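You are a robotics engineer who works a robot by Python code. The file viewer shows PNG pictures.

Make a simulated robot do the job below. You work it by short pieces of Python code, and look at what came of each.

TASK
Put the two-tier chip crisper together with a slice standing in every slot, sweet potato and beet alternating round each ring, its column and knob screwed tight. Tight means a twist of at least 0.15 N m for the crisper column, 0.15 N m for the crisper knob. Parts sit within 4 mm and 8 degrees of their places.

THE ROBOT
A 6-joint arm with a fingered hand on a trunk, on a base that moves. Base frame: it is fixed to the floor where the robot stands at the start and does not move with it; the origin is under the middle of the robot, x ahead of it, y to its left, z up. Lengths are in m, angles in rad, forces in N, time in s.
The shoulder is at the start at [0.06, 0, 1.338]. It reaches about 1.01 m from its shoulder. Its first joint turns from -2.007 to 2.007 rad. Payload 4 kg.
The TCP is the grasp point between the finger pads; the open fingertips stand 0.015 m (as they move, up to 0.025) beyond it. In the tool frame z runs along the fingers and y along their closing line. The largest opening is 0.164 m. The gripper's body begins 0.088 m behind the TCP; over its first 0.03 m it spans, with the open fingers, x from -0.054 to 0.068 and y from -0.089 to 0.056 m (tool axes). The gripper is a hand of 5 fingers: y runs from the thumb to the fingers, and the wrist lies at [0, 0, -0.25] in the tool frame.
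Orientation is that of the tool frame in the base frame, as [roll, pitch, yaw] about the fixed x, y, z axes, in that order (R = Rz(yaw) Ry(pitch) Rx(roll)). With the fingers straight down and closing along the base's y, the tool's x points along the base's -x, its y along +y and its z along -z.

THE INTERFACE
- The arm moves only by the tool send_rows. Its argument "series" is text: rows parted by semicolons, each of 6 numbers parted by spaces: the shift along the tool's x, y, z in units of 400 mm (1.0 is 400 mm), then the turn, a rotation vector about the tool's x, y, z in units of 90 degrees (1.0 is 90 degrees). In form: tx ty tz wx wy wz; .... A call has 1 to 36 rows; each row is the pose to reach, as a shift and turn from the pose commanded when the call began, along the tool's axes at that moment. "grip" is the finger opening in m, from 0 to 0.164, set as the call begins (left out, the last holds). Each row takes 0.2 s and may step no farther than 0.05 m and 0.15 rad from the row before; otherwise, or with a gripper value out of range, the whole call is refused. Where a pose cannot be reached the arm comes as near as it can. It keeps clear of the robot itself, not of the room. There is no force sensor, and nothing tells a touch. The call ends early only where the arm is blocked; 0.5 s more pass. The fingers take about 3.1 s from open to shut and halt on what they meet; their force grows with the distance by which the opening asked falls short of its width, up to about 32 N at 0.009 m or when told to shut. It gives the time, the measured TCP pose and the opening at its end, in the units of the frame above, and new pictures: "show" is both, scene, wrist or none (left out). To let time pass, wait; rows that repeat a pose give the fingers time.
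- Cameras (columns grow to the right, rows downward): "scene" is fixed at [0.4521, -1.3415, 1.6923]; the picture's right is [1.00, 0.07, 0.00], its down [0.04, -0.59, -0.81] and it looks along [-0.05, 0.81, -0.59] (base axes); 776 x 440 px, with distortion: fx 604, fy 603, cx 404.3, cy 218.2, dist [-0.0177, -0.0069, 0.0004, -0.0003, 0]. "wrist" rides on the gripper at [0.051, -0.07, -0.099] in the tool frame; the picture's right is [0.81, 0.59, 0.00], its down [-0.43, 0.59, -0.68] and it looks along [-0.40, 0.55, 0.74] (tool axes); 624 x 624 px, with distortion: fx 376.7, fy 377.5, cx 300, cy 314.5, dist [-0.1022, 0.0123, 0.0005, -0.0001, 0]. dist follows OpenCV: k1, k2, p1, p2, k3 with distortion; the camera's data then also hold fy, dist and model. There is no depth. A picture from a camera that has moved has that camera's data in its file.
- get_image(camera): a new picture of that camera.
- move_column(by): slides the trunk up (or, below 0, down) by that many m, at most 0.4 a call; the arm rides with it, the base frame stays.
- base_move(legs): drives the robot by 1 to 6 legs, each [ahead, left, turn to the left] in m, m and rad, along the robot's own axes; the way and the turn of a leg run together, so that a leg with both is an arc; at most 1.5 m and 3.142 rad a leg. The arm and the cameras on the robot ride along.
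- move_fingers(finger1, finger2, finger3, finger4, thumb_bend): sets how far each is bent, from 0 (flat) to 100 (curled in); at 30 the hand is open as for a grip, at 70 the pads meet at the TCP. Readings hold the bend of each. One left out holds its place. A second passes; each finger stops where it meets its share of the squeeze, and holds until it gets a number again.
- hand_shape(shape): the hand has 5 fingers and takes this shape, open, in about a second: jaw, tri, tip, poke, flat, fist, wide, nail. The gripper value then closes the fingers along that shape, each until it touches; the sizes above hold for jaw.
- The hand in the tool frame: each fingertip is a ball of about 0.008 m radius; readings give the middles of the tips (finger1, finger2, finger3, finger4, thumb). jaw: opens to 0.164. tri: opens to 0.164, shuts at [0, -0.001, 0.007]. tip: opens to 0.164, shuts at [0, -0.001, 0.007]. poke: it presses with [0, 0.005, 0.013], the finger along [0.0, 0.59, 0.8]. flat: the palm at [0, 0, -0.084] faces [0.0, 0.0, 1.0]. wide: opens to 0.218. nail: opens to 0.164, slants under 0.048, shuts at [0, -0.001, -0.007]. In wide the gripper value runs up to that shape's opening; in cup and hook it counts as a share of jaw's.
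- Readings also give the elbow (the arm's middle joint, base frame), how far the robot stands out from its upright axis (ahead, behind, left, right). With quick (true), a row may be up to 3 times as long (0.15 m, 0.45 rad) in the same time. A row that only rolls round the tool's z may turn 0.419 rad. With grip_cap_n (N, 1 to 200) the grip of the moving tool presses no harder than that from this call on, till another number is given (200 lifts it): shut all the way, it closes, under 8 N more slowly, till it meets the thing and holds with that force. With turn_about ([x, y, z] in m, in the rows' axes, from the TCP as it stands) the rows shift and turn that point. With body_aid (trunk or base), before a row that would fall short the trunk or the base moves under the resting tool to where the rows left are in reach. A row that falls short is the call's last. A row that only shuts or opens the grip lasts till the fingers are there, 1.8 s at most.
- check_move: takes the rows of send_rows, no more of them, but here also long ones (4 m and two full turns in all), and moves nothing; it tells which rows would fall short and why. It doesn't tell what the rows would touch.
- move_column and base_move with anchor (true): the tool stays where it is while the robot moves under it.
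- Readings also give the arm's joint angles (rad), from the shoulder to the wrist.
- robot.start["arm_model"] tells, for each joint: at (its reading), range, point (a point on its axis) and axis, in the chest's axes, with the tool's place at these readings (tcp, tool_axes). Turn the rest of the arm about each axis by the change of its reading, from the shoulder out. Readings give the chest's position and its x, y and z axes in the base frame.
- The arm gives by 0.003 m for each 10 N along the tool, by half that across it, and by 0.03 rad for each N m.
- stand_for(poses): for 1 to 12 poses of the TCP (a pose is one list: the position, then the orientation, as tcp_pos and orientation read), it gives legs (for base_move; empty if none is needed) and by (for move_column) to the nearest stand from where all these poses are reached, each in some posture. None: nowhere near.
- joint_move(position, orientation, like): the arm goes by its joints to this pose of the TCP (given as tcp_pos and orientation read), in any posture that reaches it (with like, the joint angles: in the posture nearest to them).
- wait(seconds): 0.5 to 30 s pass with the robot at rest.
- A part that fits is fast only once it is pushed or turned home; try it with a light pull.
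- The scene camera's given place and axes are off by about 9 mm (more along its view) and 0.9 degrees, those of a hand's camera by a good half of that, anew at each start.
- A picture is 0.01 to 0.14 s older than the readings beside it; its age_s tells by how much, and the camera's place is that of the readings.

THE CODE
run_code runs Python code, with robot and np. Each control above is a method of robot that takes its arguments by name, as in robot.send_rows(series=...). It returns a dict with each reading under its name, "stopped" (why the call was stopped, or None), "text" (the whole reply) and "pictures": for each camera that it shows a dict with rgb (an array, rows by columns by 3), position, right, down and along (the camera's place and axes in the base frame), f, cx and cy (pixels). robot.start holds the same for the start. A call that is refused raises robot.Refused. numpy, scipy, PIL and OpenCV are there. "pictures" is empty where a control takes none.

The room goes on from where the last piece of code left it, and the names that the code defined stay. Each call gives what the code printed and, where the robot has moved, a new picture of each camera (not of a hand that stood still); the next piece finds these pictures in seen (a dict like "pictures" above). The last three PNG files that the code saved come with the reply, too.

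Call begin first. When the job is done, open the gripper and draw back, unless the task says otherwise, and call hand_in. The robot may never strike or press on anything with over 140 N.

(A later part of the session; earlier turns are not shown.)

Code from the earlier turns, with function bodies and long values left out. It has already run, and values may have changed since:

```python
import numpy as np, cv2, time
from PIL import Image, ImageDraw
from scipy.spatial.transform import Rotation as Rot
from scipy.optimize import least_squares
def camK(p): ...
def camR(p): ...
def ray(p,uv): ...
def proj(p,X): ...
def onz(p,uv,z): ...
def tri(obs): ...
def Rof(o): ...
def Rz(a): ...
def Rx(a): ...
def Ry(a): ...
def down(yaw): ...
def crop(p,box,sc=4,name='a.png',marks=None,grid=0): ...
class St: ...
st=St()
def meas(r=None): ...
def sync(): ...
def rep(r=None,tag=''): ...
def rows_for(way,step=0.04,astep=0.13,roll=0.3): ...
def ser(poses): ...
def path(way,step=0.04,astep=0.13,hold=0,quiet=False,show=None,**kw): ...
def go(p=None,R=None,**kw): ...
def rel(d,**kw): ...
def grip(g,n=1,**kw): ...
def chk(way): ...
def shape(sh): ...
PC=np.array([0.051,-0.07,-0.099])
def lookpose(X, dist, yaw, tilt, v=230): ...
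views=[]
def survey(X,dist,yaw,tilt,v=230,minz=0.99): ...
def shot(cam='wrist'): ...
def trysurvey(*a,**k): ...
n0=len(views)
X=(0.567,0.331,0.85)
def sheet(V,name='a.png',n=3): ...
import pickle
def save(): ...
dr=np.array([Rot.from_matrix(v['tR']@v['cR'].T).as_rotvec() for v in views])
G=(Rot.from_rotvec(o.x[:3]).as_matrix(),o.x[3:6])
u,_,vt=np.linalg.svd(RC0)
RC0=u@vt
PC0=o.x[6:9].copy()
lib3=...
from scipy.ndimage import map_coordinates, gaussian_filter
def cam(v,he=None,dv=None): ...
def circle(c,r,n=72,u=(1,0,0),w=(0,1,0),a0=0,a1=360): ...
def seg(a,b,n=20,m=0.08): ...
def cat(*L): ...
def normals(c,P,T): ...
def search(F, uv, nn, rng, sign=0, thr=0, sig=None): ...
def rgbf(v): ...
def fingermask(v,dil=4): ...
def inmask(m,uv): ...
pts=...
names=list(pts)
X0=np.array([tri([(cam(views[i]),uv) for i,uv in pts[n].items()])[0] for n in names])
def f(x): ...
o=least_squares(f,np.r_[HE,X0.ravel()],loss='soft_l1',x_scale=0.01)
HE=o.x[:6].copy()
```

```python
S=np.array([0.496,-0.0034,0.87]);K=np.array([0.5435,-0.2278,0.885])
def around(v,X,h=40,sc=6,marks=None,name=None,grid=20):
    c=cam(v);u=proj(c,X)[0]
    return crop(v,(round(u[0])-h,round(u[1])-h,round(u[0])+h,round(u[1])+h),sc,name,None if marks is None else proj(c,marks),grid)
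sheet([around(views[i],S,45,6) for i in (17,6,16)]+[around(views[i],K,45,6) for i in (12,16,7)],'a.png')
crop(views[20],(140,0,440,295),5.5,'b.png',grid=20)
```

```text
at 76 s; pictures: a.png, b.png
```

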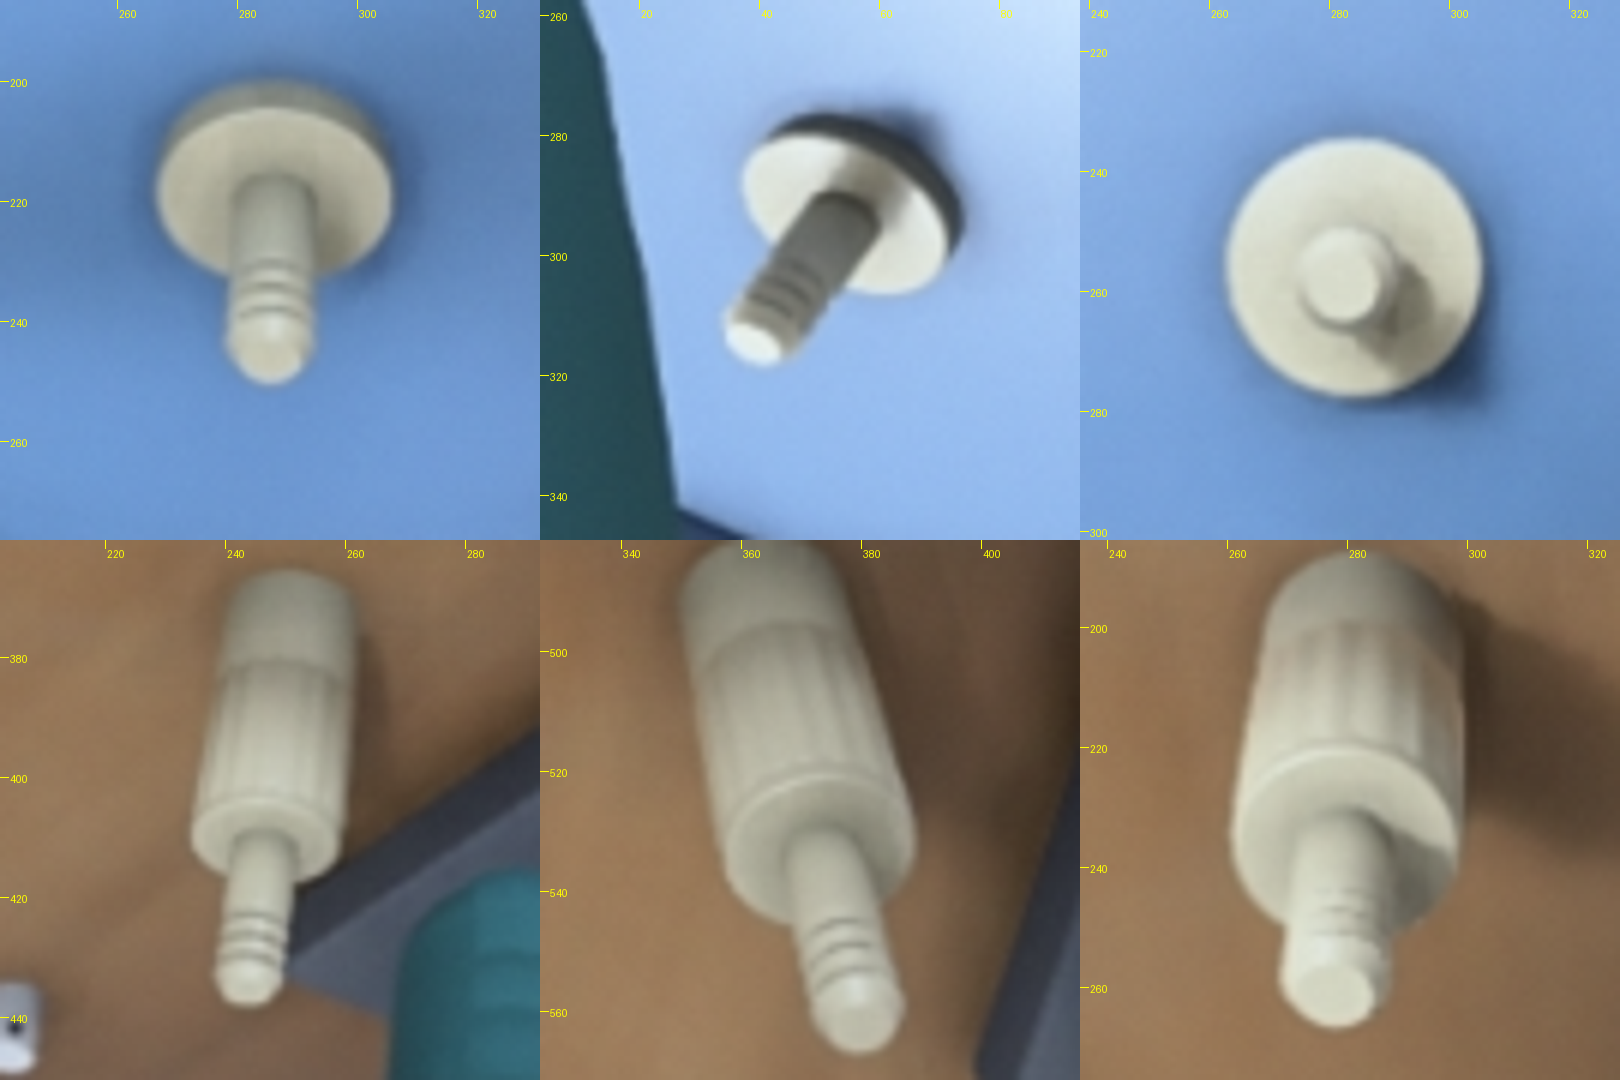

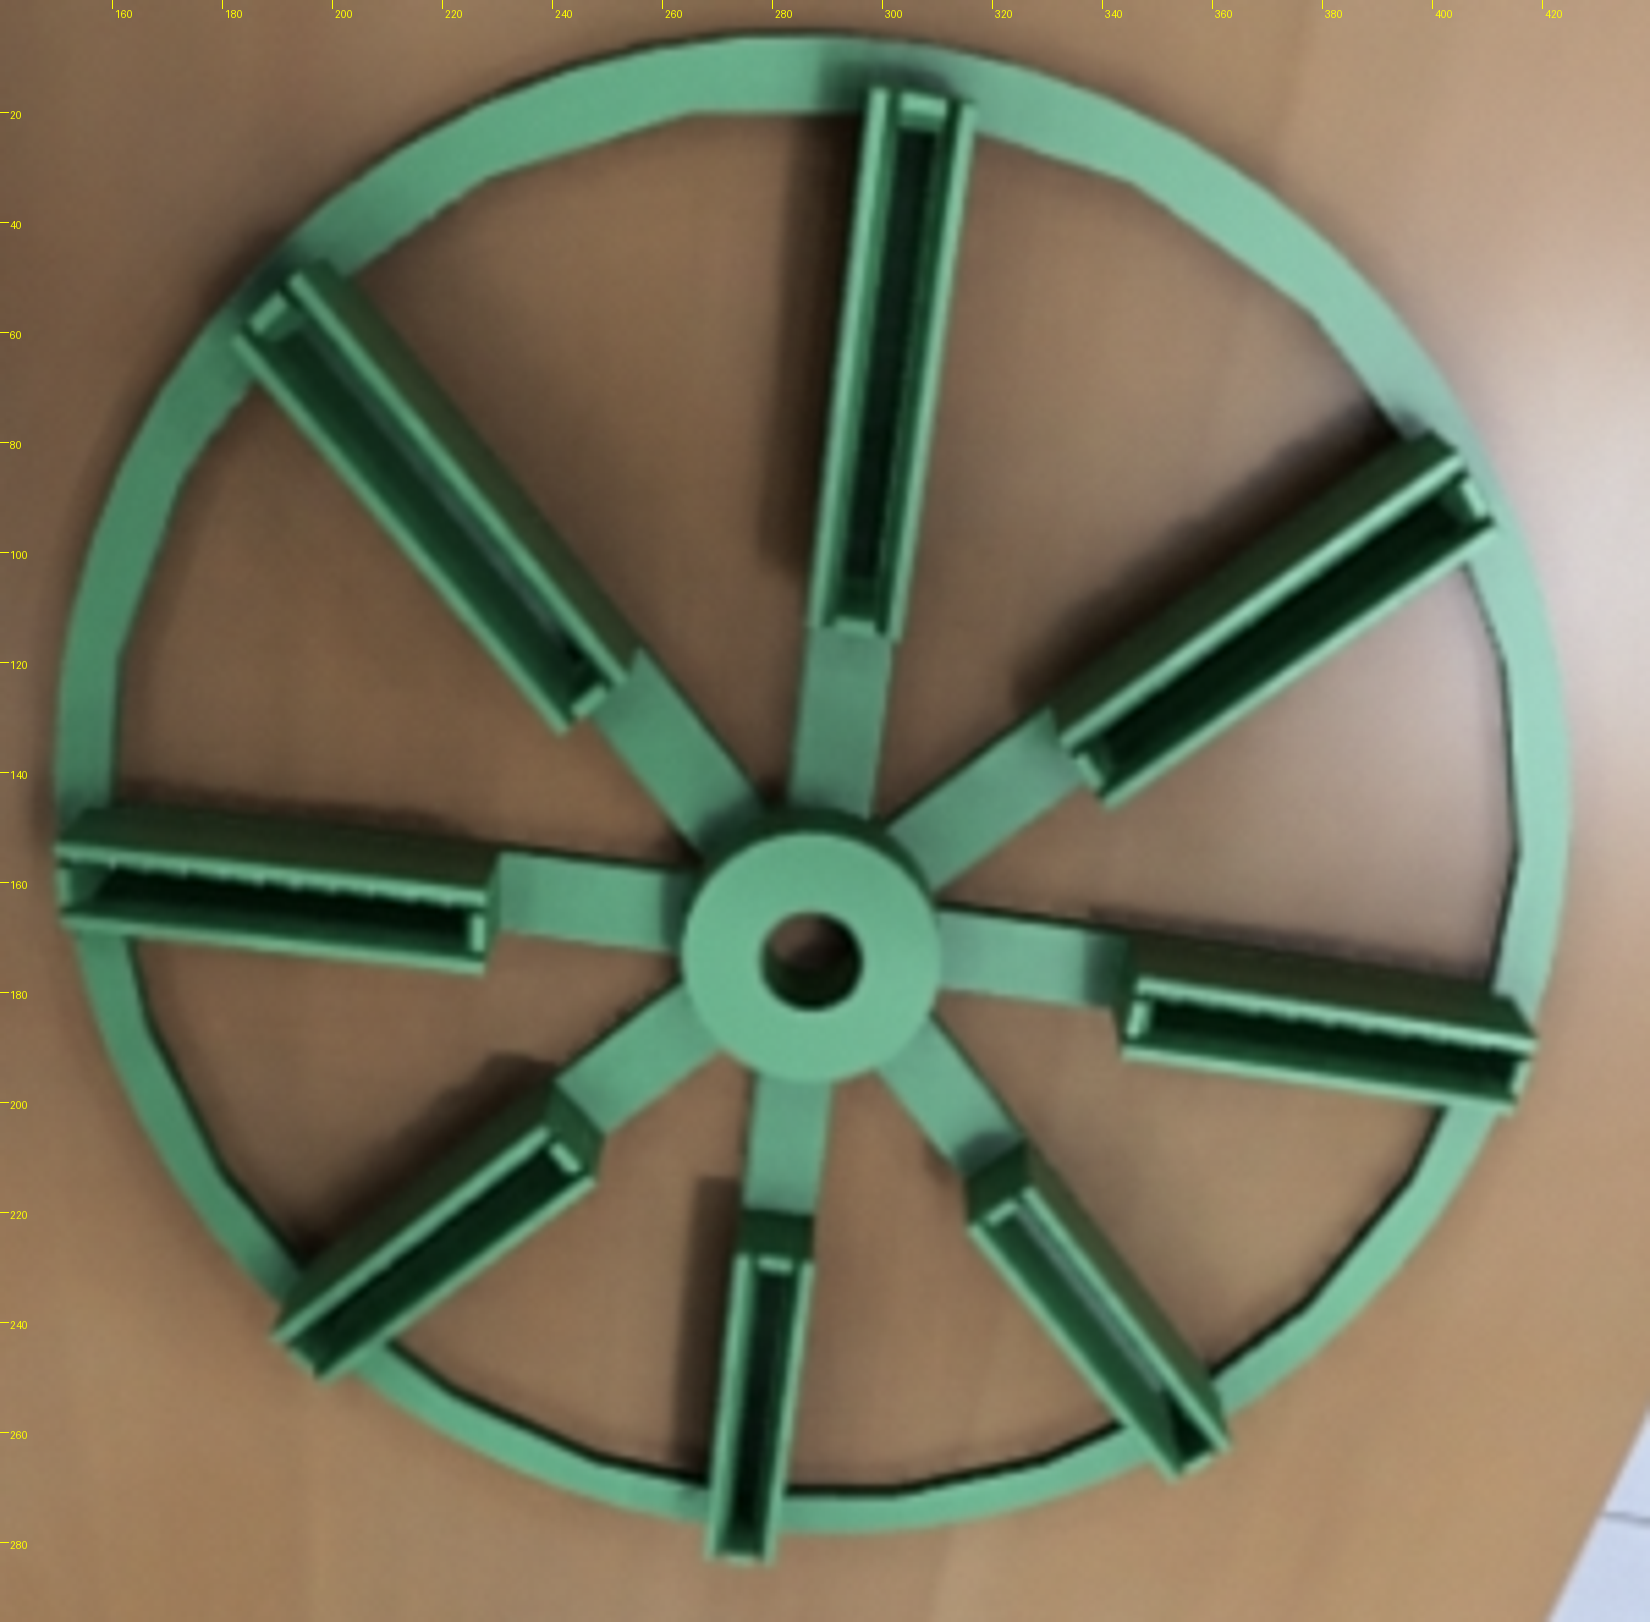

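```python
lib4=r'''
def feat(v,k):
    C=v.setdefault('_F',{})
    if k not in C:
        if k=='mask': C[k]=fingermask(v) if v['rgb'].shape[0]==624 else np.zeros(v['rgb'].shape[:2],bool)
        else:
            x=rgbf(v);R,G_,B=x[...,0],x[...,1],x[...,2]
            C[k]={'blue':lambda:B-R,'green':lambda:G_-R,'lum':lambda:(R+2*G_+B)/4,'G':lambda:G_,'R':lambda:R,'B':lambda:B,'rgb':lambda:x,'cream':lambda:R-B,'red':lambda:R-G_}[k]().astype(np.float32)
    return C[k]
def E_(PT,N,F,vis=None,thr=4,w=1.,sg=1):
    # N: 3D direction along which feature F falls (sg=1), sg=0: any colour edge
    P,T=PT; return dict(P=P,T=T,N=np.broadcast_to(N,P.shape),F=F,vis=np.ones(len(P),bool) if vis is None else vis,thr=thr,w=w,sg=sg)
def hcirc(c,r,n,F,cp,side=None,inner=False,**k):
    P,T=circle(c,r,n); N=(P-np.array(c))/r*(-1 if inner else 1)
    d=((cp-P)*N).sum(1)/np.linalg.norm(cp-P,axis=1)
    vis=None if side is None else (d<0.02 if side=='far' else d>0.1)
    return E_((P,T),N,F,vis,**k)
def corr(model,x,v,c,rng):
    out=[]
    for e in model(x,c['position'],v):
        uv,nn=normals(c,e['P'],e['T'])
        sgn=-np.sign(((proj(c,e['P']+e['N']*1e-4)-uv)*nn).sum(1))*e['sg']
        E,ok=search(feat(v,e['F']),uv,nn,rng,0 if e['sg']==0 else sgn,e['thr'])
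        front=((e['P']-c['position'])@c['along']/np.linalg.norm(e['P']-c['position'],axis=1))>0.68
        ok&=e['vis']&front&~inmask(feat(v,'mask'),E)&~inmask(feat(v,'mask'),uv)
        out.append((E,nn,ok,e['w']))
    return out
def resid(model,x,v,c,C):
    es=model(x,c['position'],v)
    P=np.vstack([e['P'][k[2]] for e,k in zip(es,C)])
    if len(P)==0: return np.zeros(0)
    E=np.vstack([k[0][k[2]] for k in C]);nn=np.vstack([k[1][k[2]] for k in C]);w=np.concatenate([np.full(k[2].sum(),k[3]) for k in C])
    return ((proj(c,P)-E)*nn).sum(1)*w
def fit(model,x0,V,free,rngs=(6,3,2),dv=0,he=False,verbose=True,prior=None,dvs=(0.0006,0.002)):
    global HE
    x=dict(x0); D=[np.zeros(6) if dv else v.get('dv',np.zeros(6)) for v in V]; H=HE.copy()
    def unpack(z):
        y=dict(x); y.update(zip(free,z[:len(free)])); k=len(free)
        h=z[k:k+6] if he else H; k+=6*he
        return y,h,(z[k:].reshape(-1,6) if dv else D)
    for rng in rngs:
        Cs=[corr(model,x,v,cam(v,H,d),rng) for v,d in zip(V,D)]
        def f(z):
            y,h,dd=unpack(z)
            out=[resid(model,y,v,cam(v,h,d),C) for v,d,C in zip(V,dd,Cs)]
            out=[np.sign(r)*np.sqrt(np.log1p((r/0.5)**2))*0.5 for r in out]
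            if dv: out.append((np.array(dd)/np.r_[[dvs[0]]*3,[dvs[1]]*3]).ravel()*dv)
            if prior: out.append(np.array([(y[k]-m)/s_ for k,(m,s_) in prior.items()]))
            return np.concatenate(out)
        z=np.r_[[x[k] for k in free],H if he else [],np.ravel(D) if dv else []]
        o=least_squares(f,z,x_scale='jac',max_nfev=25); x,H,D=unpack(o.x); H=H.copy()
    rs=[resid(model,x,v,cam(v,H,d),C) for v,d,C in zip(V,D,Cs)]
    if verbose:
        print({k:round(float(x[k]),5) for k in free}); print(' n,mad',[(len(r),round(float(np.median(abs(r))),2)) for r in rs if len(r)])
    st.fit=dict(H=H,D=np.array(D),Cs=Cs,rs=rs)
    return x
def overlay(model,x,v,box=None,sc=4,name=None,c=None,h=None):
    c=c or cam(v); P=np.vstack([e['P'][e['vis']] for e in model(x,c['position'],v)]); uv=proj(c,P)
    if box is None:
        if h: m=(uv.min(0)+uv.max(0))/2; m=np.round(m); box=(m[0]-h,m[1]-h,m[0]+h,m[1]+h)
        else: box=(*np.maximum(uv.min(0)-12,0),*np.minimum(uv.max(0)+12,624))
    return crop(v,box,sc,name,uv,20)
def m_tray(x,cp,v):
    return [hcirc((x['tx'],x['ty'],x['tz']),x['tr'],90,'blue',cp,'far',thr=10),
            hcirc((x['tx'],x['ty'],x['cz']),x['cr'],30,'cream',cp,'far',thr=10),
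            hcirc((x['tx'],x['ty'],x['cz']),x['cr'],30,'lum',cp,'near',thr=10)]
def m_ring(x,cp,v):
    c=np.array([x['x'],x['y'],x['z']]); up=np.array([0,0,1.])
    L=[hcirc(c+up*x['h0'],x['ro'],80,'green',cp,'far',thr=6),hcirc(c+up*x['hh'],x['rh'],30,'G',cp,'near',thr=10),
       hcirc(c+up*x['hh'],x['ri'],20,'G',cp,None,inner=True,thr=10)]
    for k in range(8):
        a=np.radians(x['a']+45*k);u=np.array([np.cos(a),np.sin(a),0]);w=np.cross(up,u)
        for s_ in (1,-1):
            PT=seg(c+u*x['r0']+w*s_*x['wo']+up*x['hs'],c+u*x['r1']+w*s_*x['wo']+up*x['hs'],8,0.15)
            d=((cp-PT[0])@w*s_)/np.linalg.norm(cp-PT[0],axis=1)
            L.append(E_(PT,w*s_,'green',d<0,thr=6)); L.append(E_(PT,w*s_,'G',d>0.2,thr=10))
    if x.get('al',0) or x.get('be',0) or 'al' in x:
        Rr=Rot.from_rotvec([x['al'],x['be'],0],degrees=True).as_matrix()
        for e in L: e['P']=(e['P']-c)@Rr.T+c
    return L
'''
open('lib4.py','w').write(lib4); exec(lib4)
c=cam(views[16])
print(tri([(cam(views[17]),(286,219)),(cam(views[16]),(284,256)),(cam(views[6]),(54.5,293))]))
TV=views[10:20]+[views[6]]
xt=dict(tx=.496,ty=-.0034,tz=.856,tr=.106,cz=.853,cr=.016)
xt=fit(m_tray,xt,TV,list(xt),rngs=(8,4,2))
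xt=fit(m_tray,xt,TV,list(xt),rngs=(3,2),he=True); print(st.fit['H'][:3]*1000,np.degrees(st.fit['H'][3:]))
c=cam(views[20]); Hc=np.array([.5656,.3351,.8517])
for uv in [(307,18),(295,113),(302,17),(297,17),(316,18)]:
    q=onz(c,uv,.856)-Hc; print(q,np.hypot(*q[:2]),np.degrees(np.arctan2(q[1],q[0])))
for uv in [(286,6),(150,140),(425,140)]:
    q=onz(c,uv,.843)-Hc; print(q,np.hypot(*q[:2]))
for uv in [(263.5,174),(310.5,174),(278,174),(296.5,174)]:
    q=onz(c,uv,.8517)-Hc; print(q,np.hypot(*q[:2]))
```

```text
(array([ 0.4957, -0.0026,  0.8564]), [[0.5, 0.2], [0.1, -0.8], [0.8, 0.4]])
{'tx': 0.49565, 'ty': -0.00348, 'tz': 0.85906, 'tr': 0.10598, 'cz': 0.85701, 'cr': 0.01603}
 n,mad [(85, 1.44), (105, 0.19), (105, 0.54), (101, 0.39), (96, 0.32), (116, 0.25), (117, 0.24), (84, 0.46), (110, 0.47), (109, 0.78), (52, 0.77)]
{'tx': 0.49575, 'ty': -0.00351, 'tz': 0.85846, 'tr': 0.10579, 'cz': 0.85639, 'cr': 0.01597}
 n,mad [(91, 1.42), (104, 0.22), (105, 0.46), (101, 0.31), (96, 0.53), (116, 0.08), (118, 0.05), (86, 0.26), (110, 0.4), (109, 0.54), (53, 0.23)]
[0.7266 8.6321 7.5349] [ 0.1743  0.1578 -0.0947]
[-0.0194 -0.0889  0.0043] 0.09099534889391657 -102.31072376328228
[-0.0071 -0.0399  0.0043] 0.04058030548797404 -100.12946133126657
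[-0.0168 -0.0897  0.0043] 0.09121794534751983 -100.58745257835461
[-0.0141 -0.09    0.0043] 0.09105323318611647 -98.89043257334026
[-0.0242 -0.0884  0.0043] 0.09166077864400732 -105.34033879113134
[-0.0084 -0.0956 -0.0087] 0.09596368885020501
[ 0.0933 -0.0324 -0.0087] 0.0987111470388091
[-0.0922 -0.0115 -0.0087] 0.09296428138619037
[ 0.0191 -0.002   0.    ] 0.01924236789056146
[-0.0129  0.0016  0.    ] 0.013004943698835035
[ 0.0092 -0.0009  0.    ] 0.009285615527077908
[-0.0034  0.0005  0.    ] 0.003408809194544481
at 76 s; pictures: none, as the robot has not moved
```

```python
HE=st.fit['H'].copy()
xr=dict(x=.5656,y=.3351,z=.84,h0=.003,ro=.096,hh=.012,rh=.016,ri=.0062,a=-102.3,r0=.04,r1=.091,wo=.0053,hs=.017)
RV=views[21:24]
xr=fit(m_ring,xr,RV,['x','y','a'],rngs=(8,4))
xr=fit(m_ring,xr,RV,['x','y','a','h0','ro','hh','rh','ri','wo','hs'],rngs=(4,2,2))
def m_all(x,cp,v):
    return m_ring(x,cp,v) if v.get('k')=='ring' else m_tray(x,cp,v)
for v in views[20:24]: v['k']='ring'
views[20]['dv']=np.array([-0.004,0,0,0,0,0])
xa=fit(m_all,{**xr,**xt},TV+RV,list(xt)+['x','y','a','h0','ro','hh','rh','ri','wo','hs'],rngs=(3,2),he=True,dv=0.5)
print(st.fit['H'][:3]*1000,np.degrees(st.fit['H'][3:]))
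for v,d in zip(TV+RV,st.fit['D']): print(np.round(d[:3]*1000,1),np.round(np.degrees(d[3:]),2),'| read',np.round((v['tp']-v['cp'])*1000,1),np.round((v['position']-v['cp']-v['cR']@PC0)*1000,1),np.round(Rot.from_matrix(v['tR']@v['cR'].T).as_rotvec(degrees=True),2))
overlay(m_ring,xr,views[22],name='a.png',sc=5)
```

```text
{'x': 0.56487, 'y': 0.33507, 'a': -104.00859}
 n,mad [(194, 0.25), (191, 1.17), (193, 1.12)]
{'x': 0.56516, 'y': 0.33515, 'a': -104.0745, 'h0': 0.00232, 'ro': 0.0961, 'hh': 0.01172, 'rh': 0.01606, 'ri': 0.00638, 'wo': 0.00539, 'hs': 0.01578}
 n,mad [(191, 0.17), (146, 1.31), (189, 0.66)]
{'tx': 0.49574, 'ty': -0.00381, 'tz': 0.85825, 'tr': 0.10533, 'cz': 0.85644, 'cr': 0.01587, 'x': 0.56456, 'y': 0.33497, 'a': -104.36963, 'h0': 0.0035, 'ro': 0.09521, 'hh': 0.01334, 'rh': 0.0159, 'ri': 0.00629, 'wo': 0.00535, 'hs': 0.01723}
 n,mad [(101, 0.09), (105, 0.04), (105, 0.04), (101, 0.05), (97, 0.04), (116, 0.04), (119, 0.04), (86, 0.04), (110, 0.05), (108, 0.04), (52, 0.2), (190, 0.05), (190, 0.06), (189, 0.05)]
[ 0.5809 10.4709  8.2406] [0.3348 0.1912 0.1547]
[0.5 0.4 0.5] [ 0.12 -0.05 -0.01] | read [ 1.7 -0.   0.9] [0.5 0.5 1.4] [0.   0.03 0.11]
[-0.2 -0.3  0.1] [-0.05  0.09 -0.01] | read [1.3 0.6 0.5] [ 0.4 -0.9  0.5] [-0.29  0.24  0.26]
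[-0.5  0.1  0.6] [-0.02  0.11 -0.01] | read [-0.7 -0.6 -0.1] [0.4 0.7 0.6] [-0.09  0.23  0.07]
[0.5 0.  0.1] [-0.06 -0.01  0.01] | read [ 0.8 -0.5 -0.1] [-0.6 -0.6  0.2] [-0.2   0.07 -0.17]
[ 0.4  0.2 -0.8] [-0.02 -0.01 -0.01] | read [ 1.  -0.1 -0.6] [-0.8 -0.8 -0.6] [ 0.15 -0.13 -0.05]
[ 0.3 -0.   0.1] [-0.05  0.02  0.  ] | read [1.8 0.8 0.8] [-0.   0.3  0.7] [-0.08 -0.   -0.09]
[-0.1 -0.2 -0. ] [-0.02 -0.03  0.  ] | read [ 0.6 -0.3  0.3] [-0.8 -0.3  0.2] [ 0.2  -0.03  0.06]
[-0.2 -0.3  0.2] [-0.01 -0.05 -0.01] | read [ 1.1 -1.3  0.2] [-1.  -0.5  0. ] [-0.14 -0.04 -0.07]
[-0.2 -0.1 -0.8] [-0.01  0.02  0.  ] | read [-0.1 -1.1 -1.9] [-1.2 -2.3 -0.8] [0.06 0.01 0.21]
[-0.5  0.3 -0.5] [0.02 0.03 0.  ] | read [ 1.3 -0.1 -0.7] [-0.1 -0.9 -0.2] [0.11 0.09 0.13]
[-0.1  0.   0.5] [-0.   -0.02  0.01] | read [ 0.2 -1.   1. ] [-1.2 -0.2  1.5] [-0.15 -0.07 -0.02]
[-0.3 -0.  -0. ] [-0.07  0.1  -0.05] | read [ 1.3  0.2 -0.4] [-0.4  1.4  1.2] [-0.13  0.14 -0.2 ]
[ 0.7  0.2 -0.3] [0.15 0.06 0.01] | read [ 1.   0.8 -0.3] [ 1.9 -0.8 -0.2] [ 0.18  0.22 -0.13]
[-0.4 -0.2  0.3] [-0.12  0.14  0.04] | read [ 1.1 -0.8 -0.1] [-0.6  0.2  0.7] [-0.24  0.15 -0.05]
at 76 s; pictures: a.png
```

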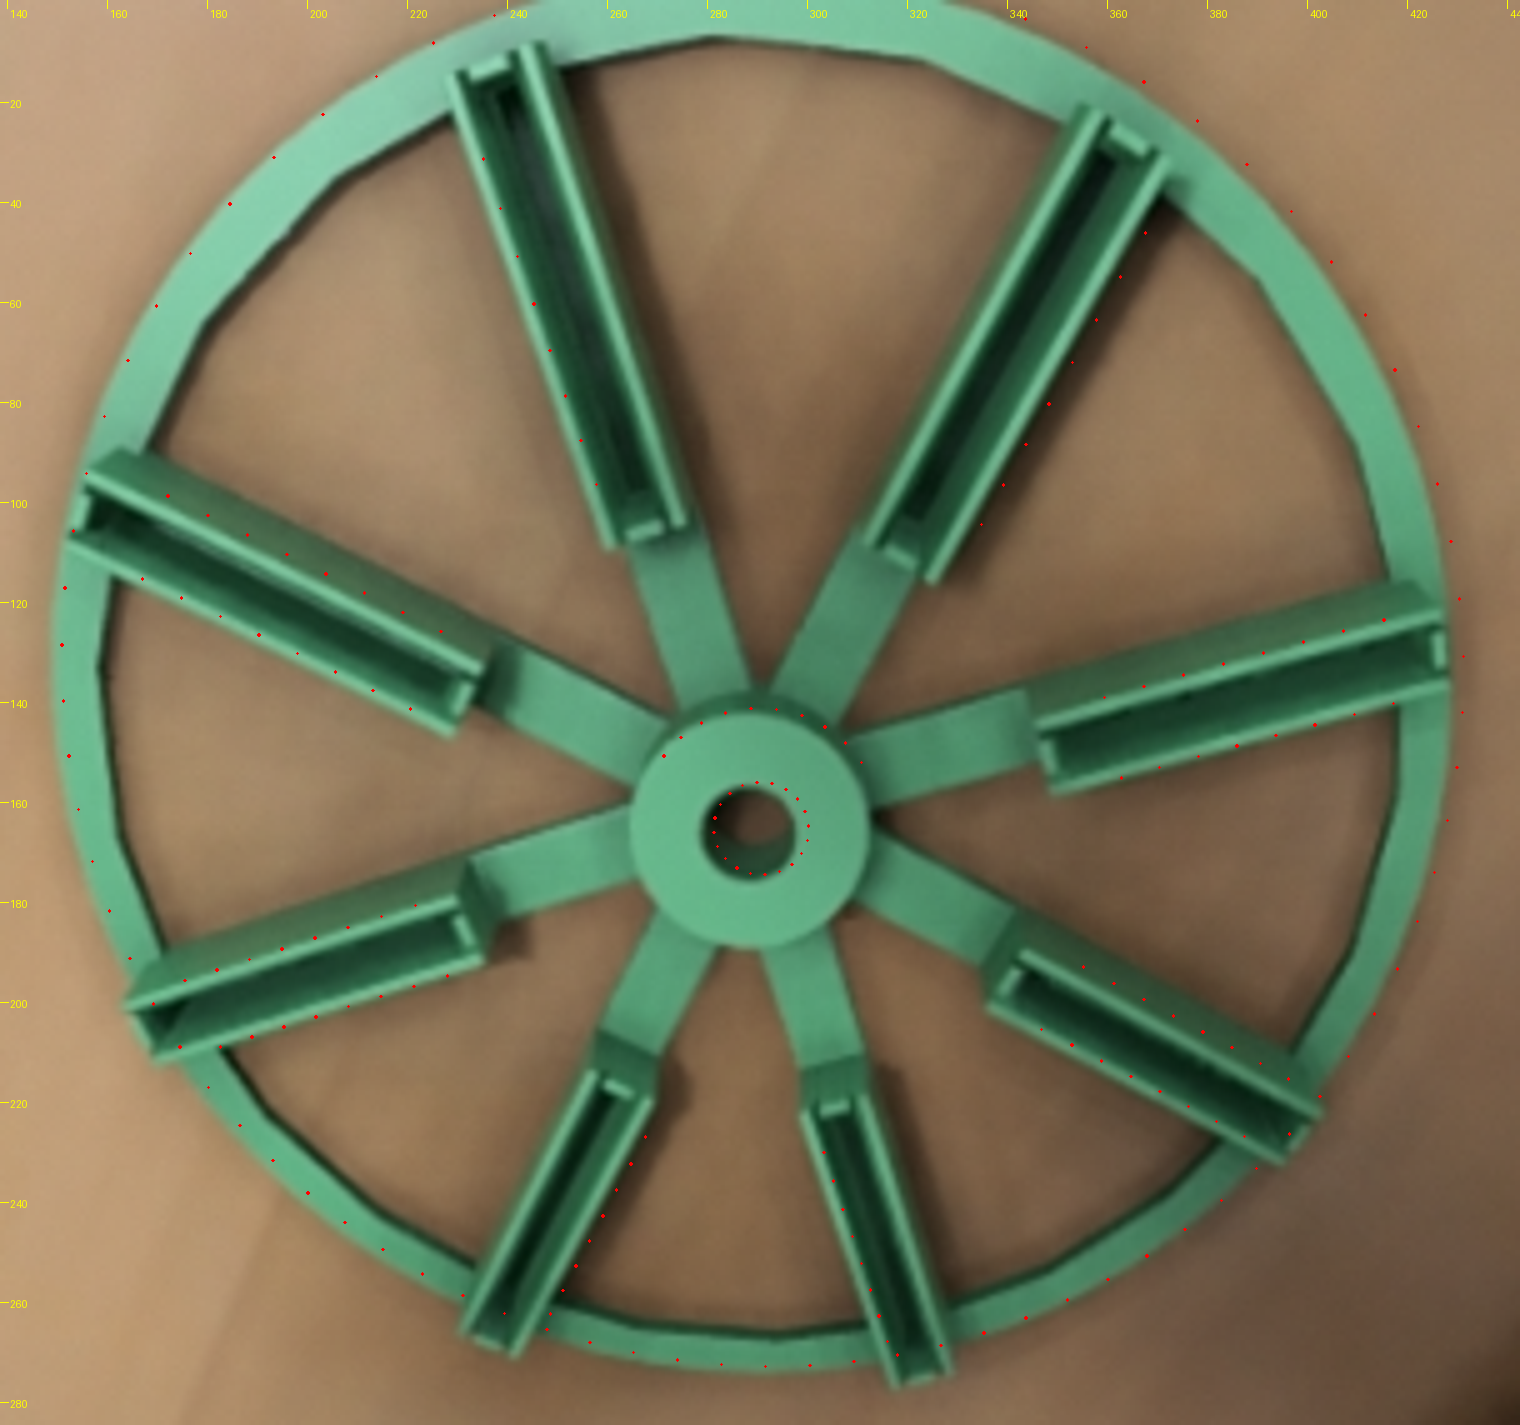

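```python
HE=st.fit['H'].copy()
for v,d in zip(TV+RV,st.fit['D']): v['dv']=d
xt={k:xa[k] for k in xt}; xr={k:xa[k] for k in xr}
path([((0.55,0.25,1.08),down(-180)),((0.45,-0.2,1.12),down(-130)),((0.30,-0.52,1.25),down(-90))])
FV=[]
for g in (0.04,0.024,0.012,0.0):
    r=grip(g,n=4); print(r['fingertips'],r['bend']); FV.append((shot(),shot('scene')))
sheet([a for a,b in FV],'a.png',2)
c=proj(FV[0][1],st.p+[0,0,0.05])[0]
sheet([crop(b,(int(c[0])-70,int(c[1])-65,int(c[0])+70,int(c[1])+65),6,None) for a,b in FV],'b.png',2)
```

```text
t 82.1 p [ 0.2981 -0.5215  1.2492] dp(mm) [-1.9 -1.5 -0.8] dr(deg) [ 0.06 -0.09 -0.1 ] gap 0.1626 stop None
 t 85.3 p [ 0.2983 -0.5214  1.2491] dp(mm) [-1.7 -1.4 -0.9] dr(deg) [ 0.06 -0.09 -0.1 ] gap 0.0408 stop None
[[0.1132, -0.0359, -0.0118], [0.0158, 0.022, 0.0066], [-0.0165, 0.0219, 0.0059], [-0.1104, -0.0361, -0.0073], [0.0004, -0.028, 0.006]] [0.0, 61.0, 61.0, 1.0, 60.0]
 t 86.9 p [ 0.2983 -0.5214  1.2491] dp(mm) [-1.7 -1.4 -0.9] dr(deg) [ 0.06 -0.09 -0.1 ] gap 0.0231 stop None
[[0.1132, -0.0359, -0.0118], [0.0104, 0.0163, 0.0079], [-0.011, 0.0162, 0.0075], [-0.1107, -0.0364, -0.01], [0.0002, -0.0199, 0.0073]] [0.0, 65.0, 65.0, 0.0, 64.0]
 t 88.3 p [ 0.2983 -0.5214  1.2491] dp(mm) [-1.7 -1.4 -0.9] dr(deg) [ 0.06 -0.09 -0.1 ] gap 0.0122 stop None
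[[0.1132, -0.0359, -0.0118], [0.008, 0.0116, 0.0076], [-0.0081, 0.0125, 0.0066], [-0.1107, -0.0364, -0.01], [0.0008, -0.0141, 0.0066]] [0.0, 67.0, 67.0, 0.0, 67.0]
 t 90.0 p [ 0.2983 -0.5214  1.2491] dp(mm) [-1.7 -1.4 -0.9] dr(deg) [ 0.06 -0.09 -0.1 ] gap 0.0001 stop None
[[0.0974, -0.0327, 0.0001], [0.0057, 0.0047, 0.0103], [-0.0065, 0.0046, 0.0099], [-0.0991, -0.0315, 0.0], [0.0005, -0.0038, 0.0049]] [19.0, 67.0, 67.0, 19.0, 70.0]
at 90 s; pictures: scene, wrist, a.png, b.png
```

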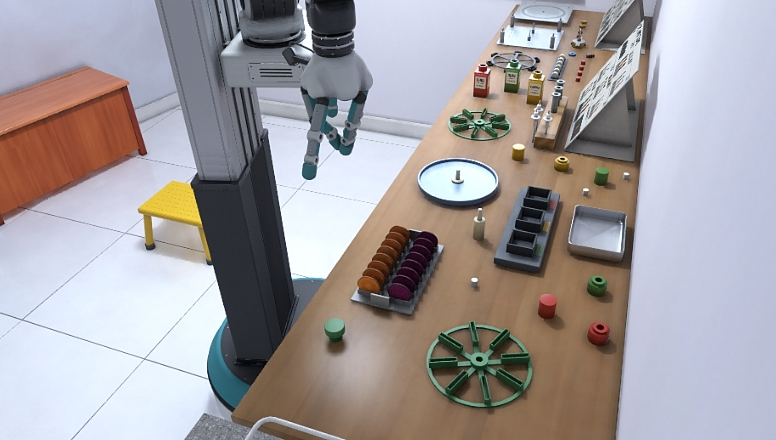

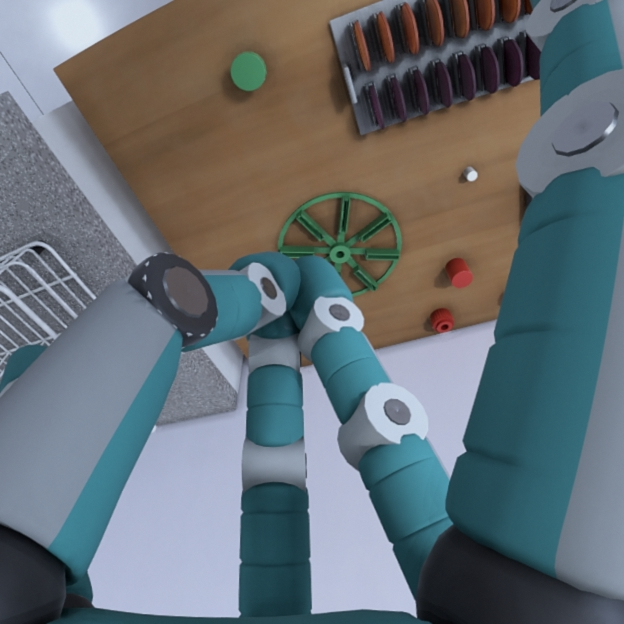

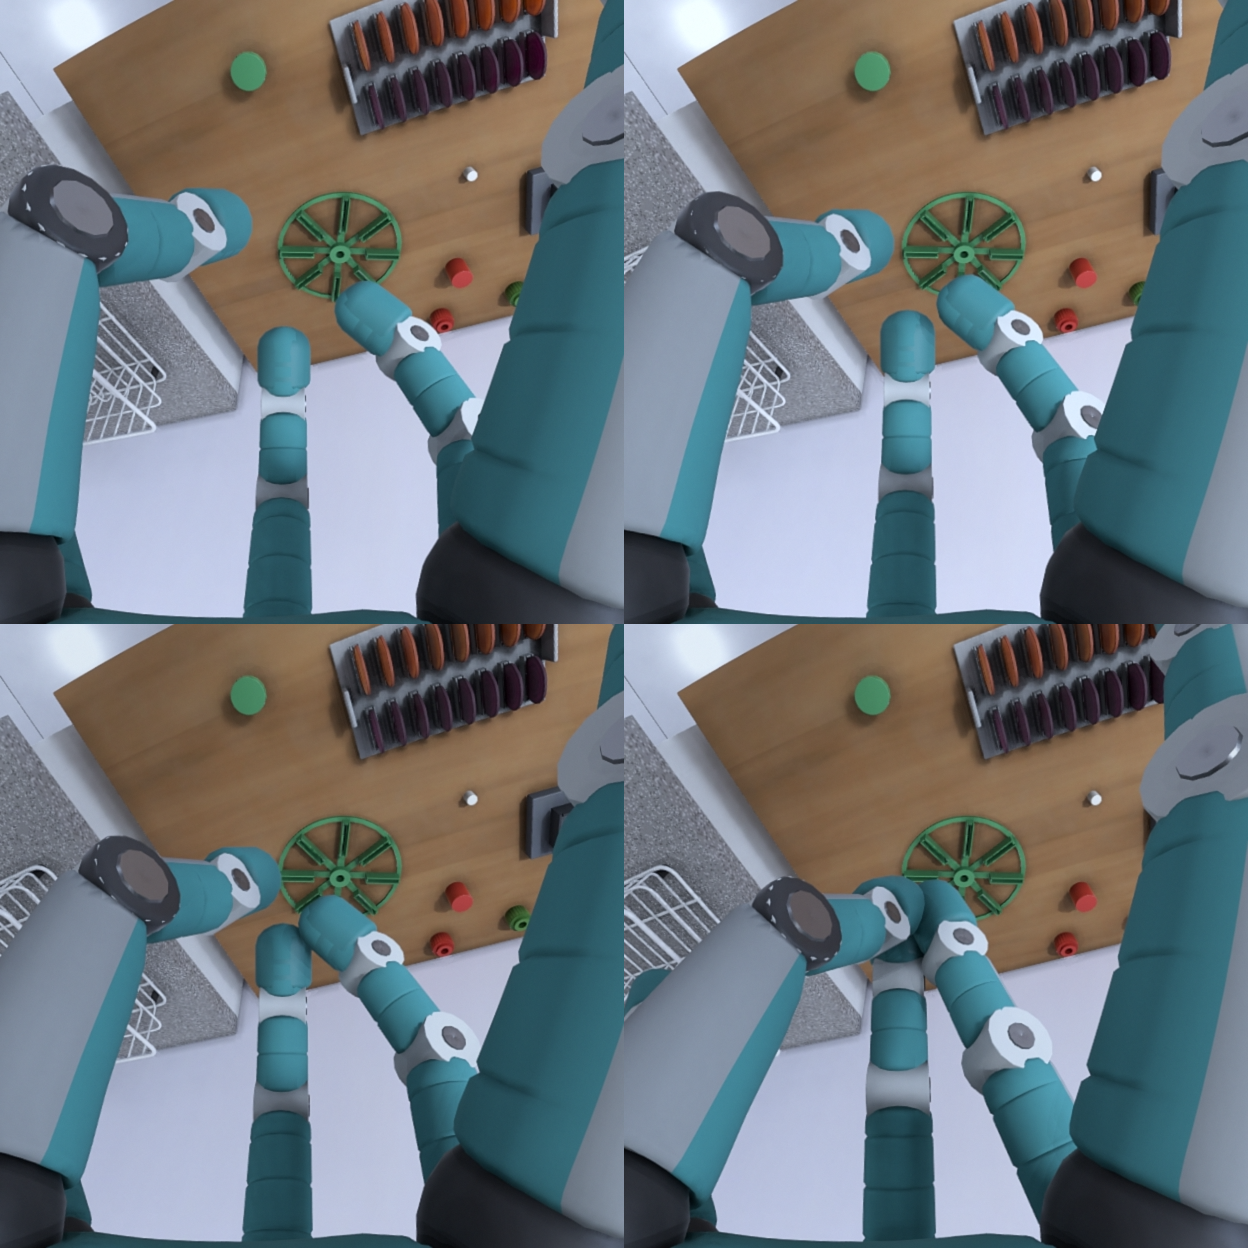

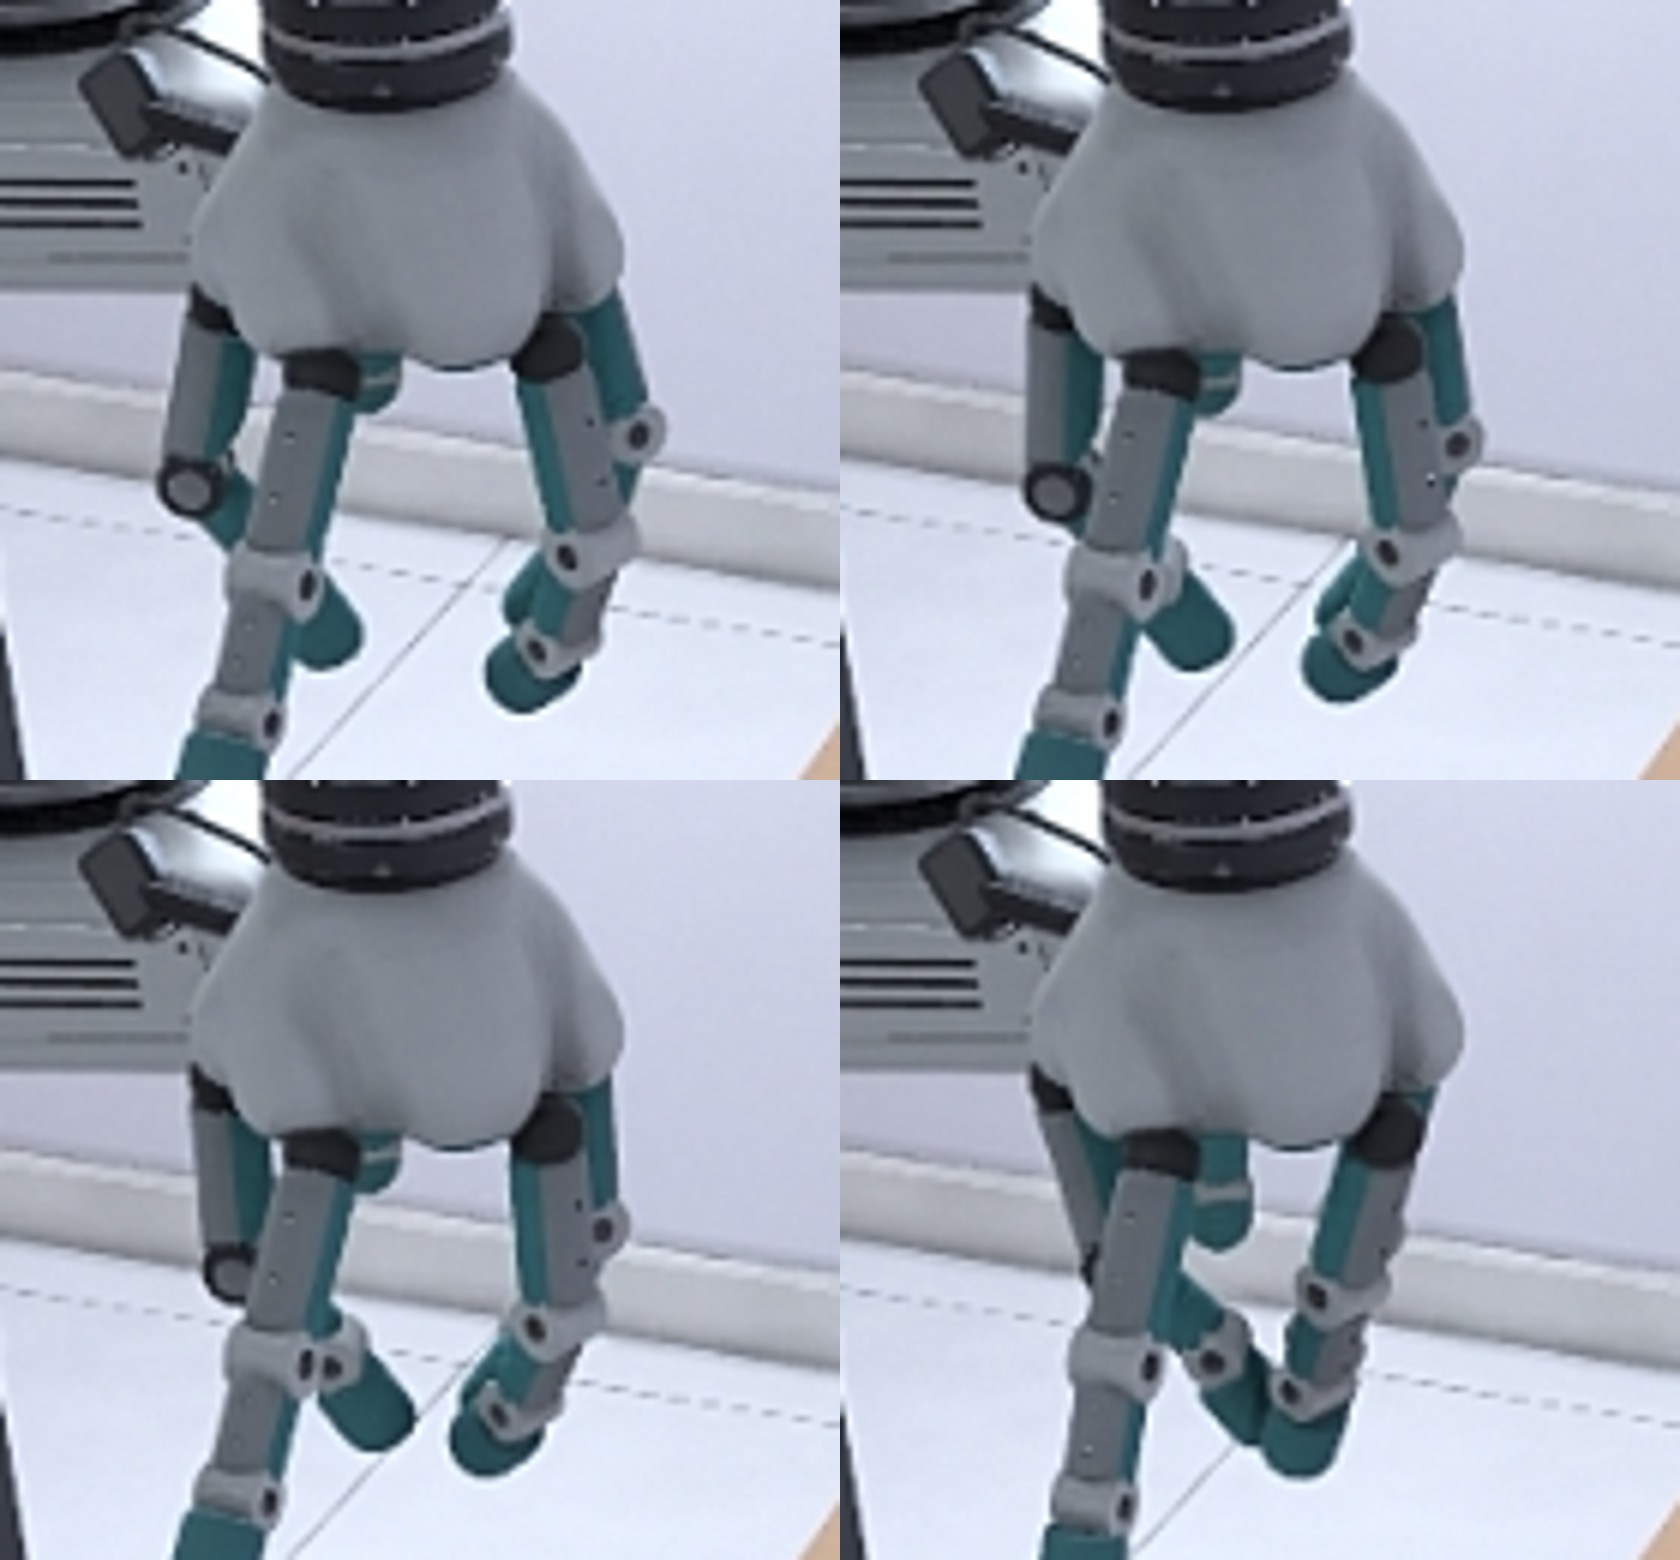

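```python
def toolcam(v,he=None):
    q=dict(v); q['cp']=np.zeros(3); q['cR']=np.eye(3); q.pop('dv',None); return cam(q,he)
def onplane(c,uv,n,d):
    r=ray(c,uv)[0]; n=np.array(n,float); return c['position']+r*(d-c['position']@n)/(r@n)
for (a,b),P,D in zip(FV,[(75,209),(114,232),(139,254)],[(203,221),(225,241),(241,256)]):
    c=toolcam(a); print(onplane(c,P,(1,0,0),0.0105),onplane(c,D,(1,0,0),0.0085),a['r']['fingertips'][4])
def sphere_outline(c,X,r,n=40):
    d=np.array(X)-c['position']; L=np.linalg.norm(d); d/=L; u=np.cross(d,[1,0,0.1]);u/=np.linalg.norm(u);w=np.cross(d,u)
    return circle(np.array(X)-d*r*r/L,r*np.sqrt(1-r*r/L/L),n,u,w)
def tipsmodel(g):
    r=g/2+0.008
    return np.array([[r*np.sin(np.radians(36)),r*np.cos(np.radians(36)),.007],[-r*np.sin(np.radians(36)),r*np.cos(np.radians(36)),.007],[0,-r,.007]])
ims=[]
for (a,b),g in zip(FV[:3],(0.04,0.024,0.012)):
    c=toolcam(a); M=np.vstack([sphere_outline(c,X,0.008)[0] for X in tipsmodel(g)])
    ims.append(crop(a,(170,170,410,410),4,None,proj(c,M)))
sheet(ims,'a.png',2)
```

```text
[ 0.0105 -0.0595 -0.0406] [ 0.0085 -0.0388 -0.0119] [0.0004, -0.028, 0.006]
[ 0.0105 -0.0532 -0.0387] [ 0.0085 -0.0316 -0.0111] [0.0002, -0.0199, 0.0073]
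[ 0.0105 -0.0481 -0.0389] [ 0.0085 -0.0258 -0.0107] [0.0008, -0.0141, 0.0066]
at 90 s; pictures: a.png
```

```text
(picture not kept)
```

```python
lib5=r'''
UP=np.array([0,0,1.])
def rackax(x):
    a=np.radians(x['ka']); u=np.array([np.cos(a),np.sin(a),0]); return np.array([x['kx'],x['ky'],x['kz']]),u,np.cross(u,UP)
def disc_pts(c,n,r,t,cp,N=36,a0=0,a1=360):
    # silhouette of a disc with normal n
    u=np.cross(n,UP); u/=np.linalg.norm(u); w=np.cross(u,n)
    P,T=circle(c,r,N,u,w,a0,a1); O=(P-c)/r
    near=np.sign((cp-c)@n); rimvis=((cp-P)*O).sum(1)>0
    P=P+n*(t/2)*near*np.where(rimvis,-1,1)[:,None]
    return (P,T),O
def m_rack(x,cp,v):
    c,u,w=rackax(x); L=[]
    for d,e,h,g in ((u,w,x['kl'],x['kw']),(-u,w,x['kl'],x['kw']),(w,u,x['kw'],x['kl']),(-w,u,x['kw'],x['kl'])):
        PT=seg(c+d*h-e*g,c+d*h+e*g,24,0.03); s_=((cp-PT[0])@d)/np.linalg.norm(cp-PT[0],axis=1)
        L.append(E_(PT,d,'blue',s_<0.02,thr=10))
    return L
def slicec(x,row,k):
    c,u,w=rackax(x); return c+u*x['pitch']*(k-3.5)+w*x['row']*row+UP*x['sz']
def m_slices(x,cp,v):
    c,u,w=rackax(x); L=[]
    for row in (-1,1):
        for k in range(8):
            PT,O=disc_pts(slicec(x,row,k)+u*x.get('d%d_%d'%(row,k),0)+w*x.get('e%d_%d'%(row,k),0),u,x['sr'],x['st'],cp,18,-10,190)
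            vd=(cp-PT[0])/np.linalg.norm(cp-PT[0],axis=1)[:,None]
            L.append(E_(PT,O,'rgb',abs(vd@u)>0.15,thr=6,sg=0,w=0.6))
    return L
'''
open('lib5.py','w').write(lib5); exec(lib5)
xk=dict(kx=.3693,ky=-.3642,kz=.8435,ka=73.7,kl=.116,kw=.0655,pitch=.028,row=.032,sz=.025,sr=.025,st=.004)
KV=views[0:6]
xk=fit(m_rack,xk,KV,['kx','ky','kz','ka','kl','kw'],rngs=(8,4,2))
xk=fit(m_rack,xk,KV,['kx','ky','kz','ka','kl','kw'],rngs=(3,2),dv=0.5)
for v,d in zip(KV,st.fit['D']): v['dv']=d; v['k']='rack'
print(st.fit['D']*1000)
sheet([overlay(m_slices,xk,views[i],box=(120,0,500,360),sc=2.5) for i in (0,1,2,3)],'a.png',2)
```

```text
{'kx': 0.36882, 'ky': -0.36399, 'kz': 0.84461, 'ka': 73.96942, 'kl': 0.1161, 'kw': 0.06571}
 n,mad [(33, 0.53), (29, 0.19), (42, 0.24), (35, 1.05), (27, 0.32), (24, 1.08)]
{'kx': 0.36897, 'ky': -0.3645, 'kz': 0.84377, 'ka': 73.90952, 'kl': 0.1159, 'kw': 0.06587}
 n,mad [(31, 0.06), (29, 0.07), (42, 0.1), (27, 0.05), (41, 0.14), (20, 0.21)]
[[-0.3609 -0.4131 -0.5427 -1.154   1.633   0.5636]
 [-0.3736 -0.4596  0.2738 -1.0707  1.1876 -1.2978]
 [ 0.3404 -0.0982  0.1456  0.6109 -0.9777 -0.5324]
 [ 0.3335  0.0179 -0.0872  0.267  -1.0626  1.8056]
 [ 0.2843  0.3463  0.7906  1.2141 -0.0459 -0.9768]
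 [-0.2236  0.6067 -0.58    0.4836  0.9095 -0.3201]]
at 90 s; pictures: a.png
```

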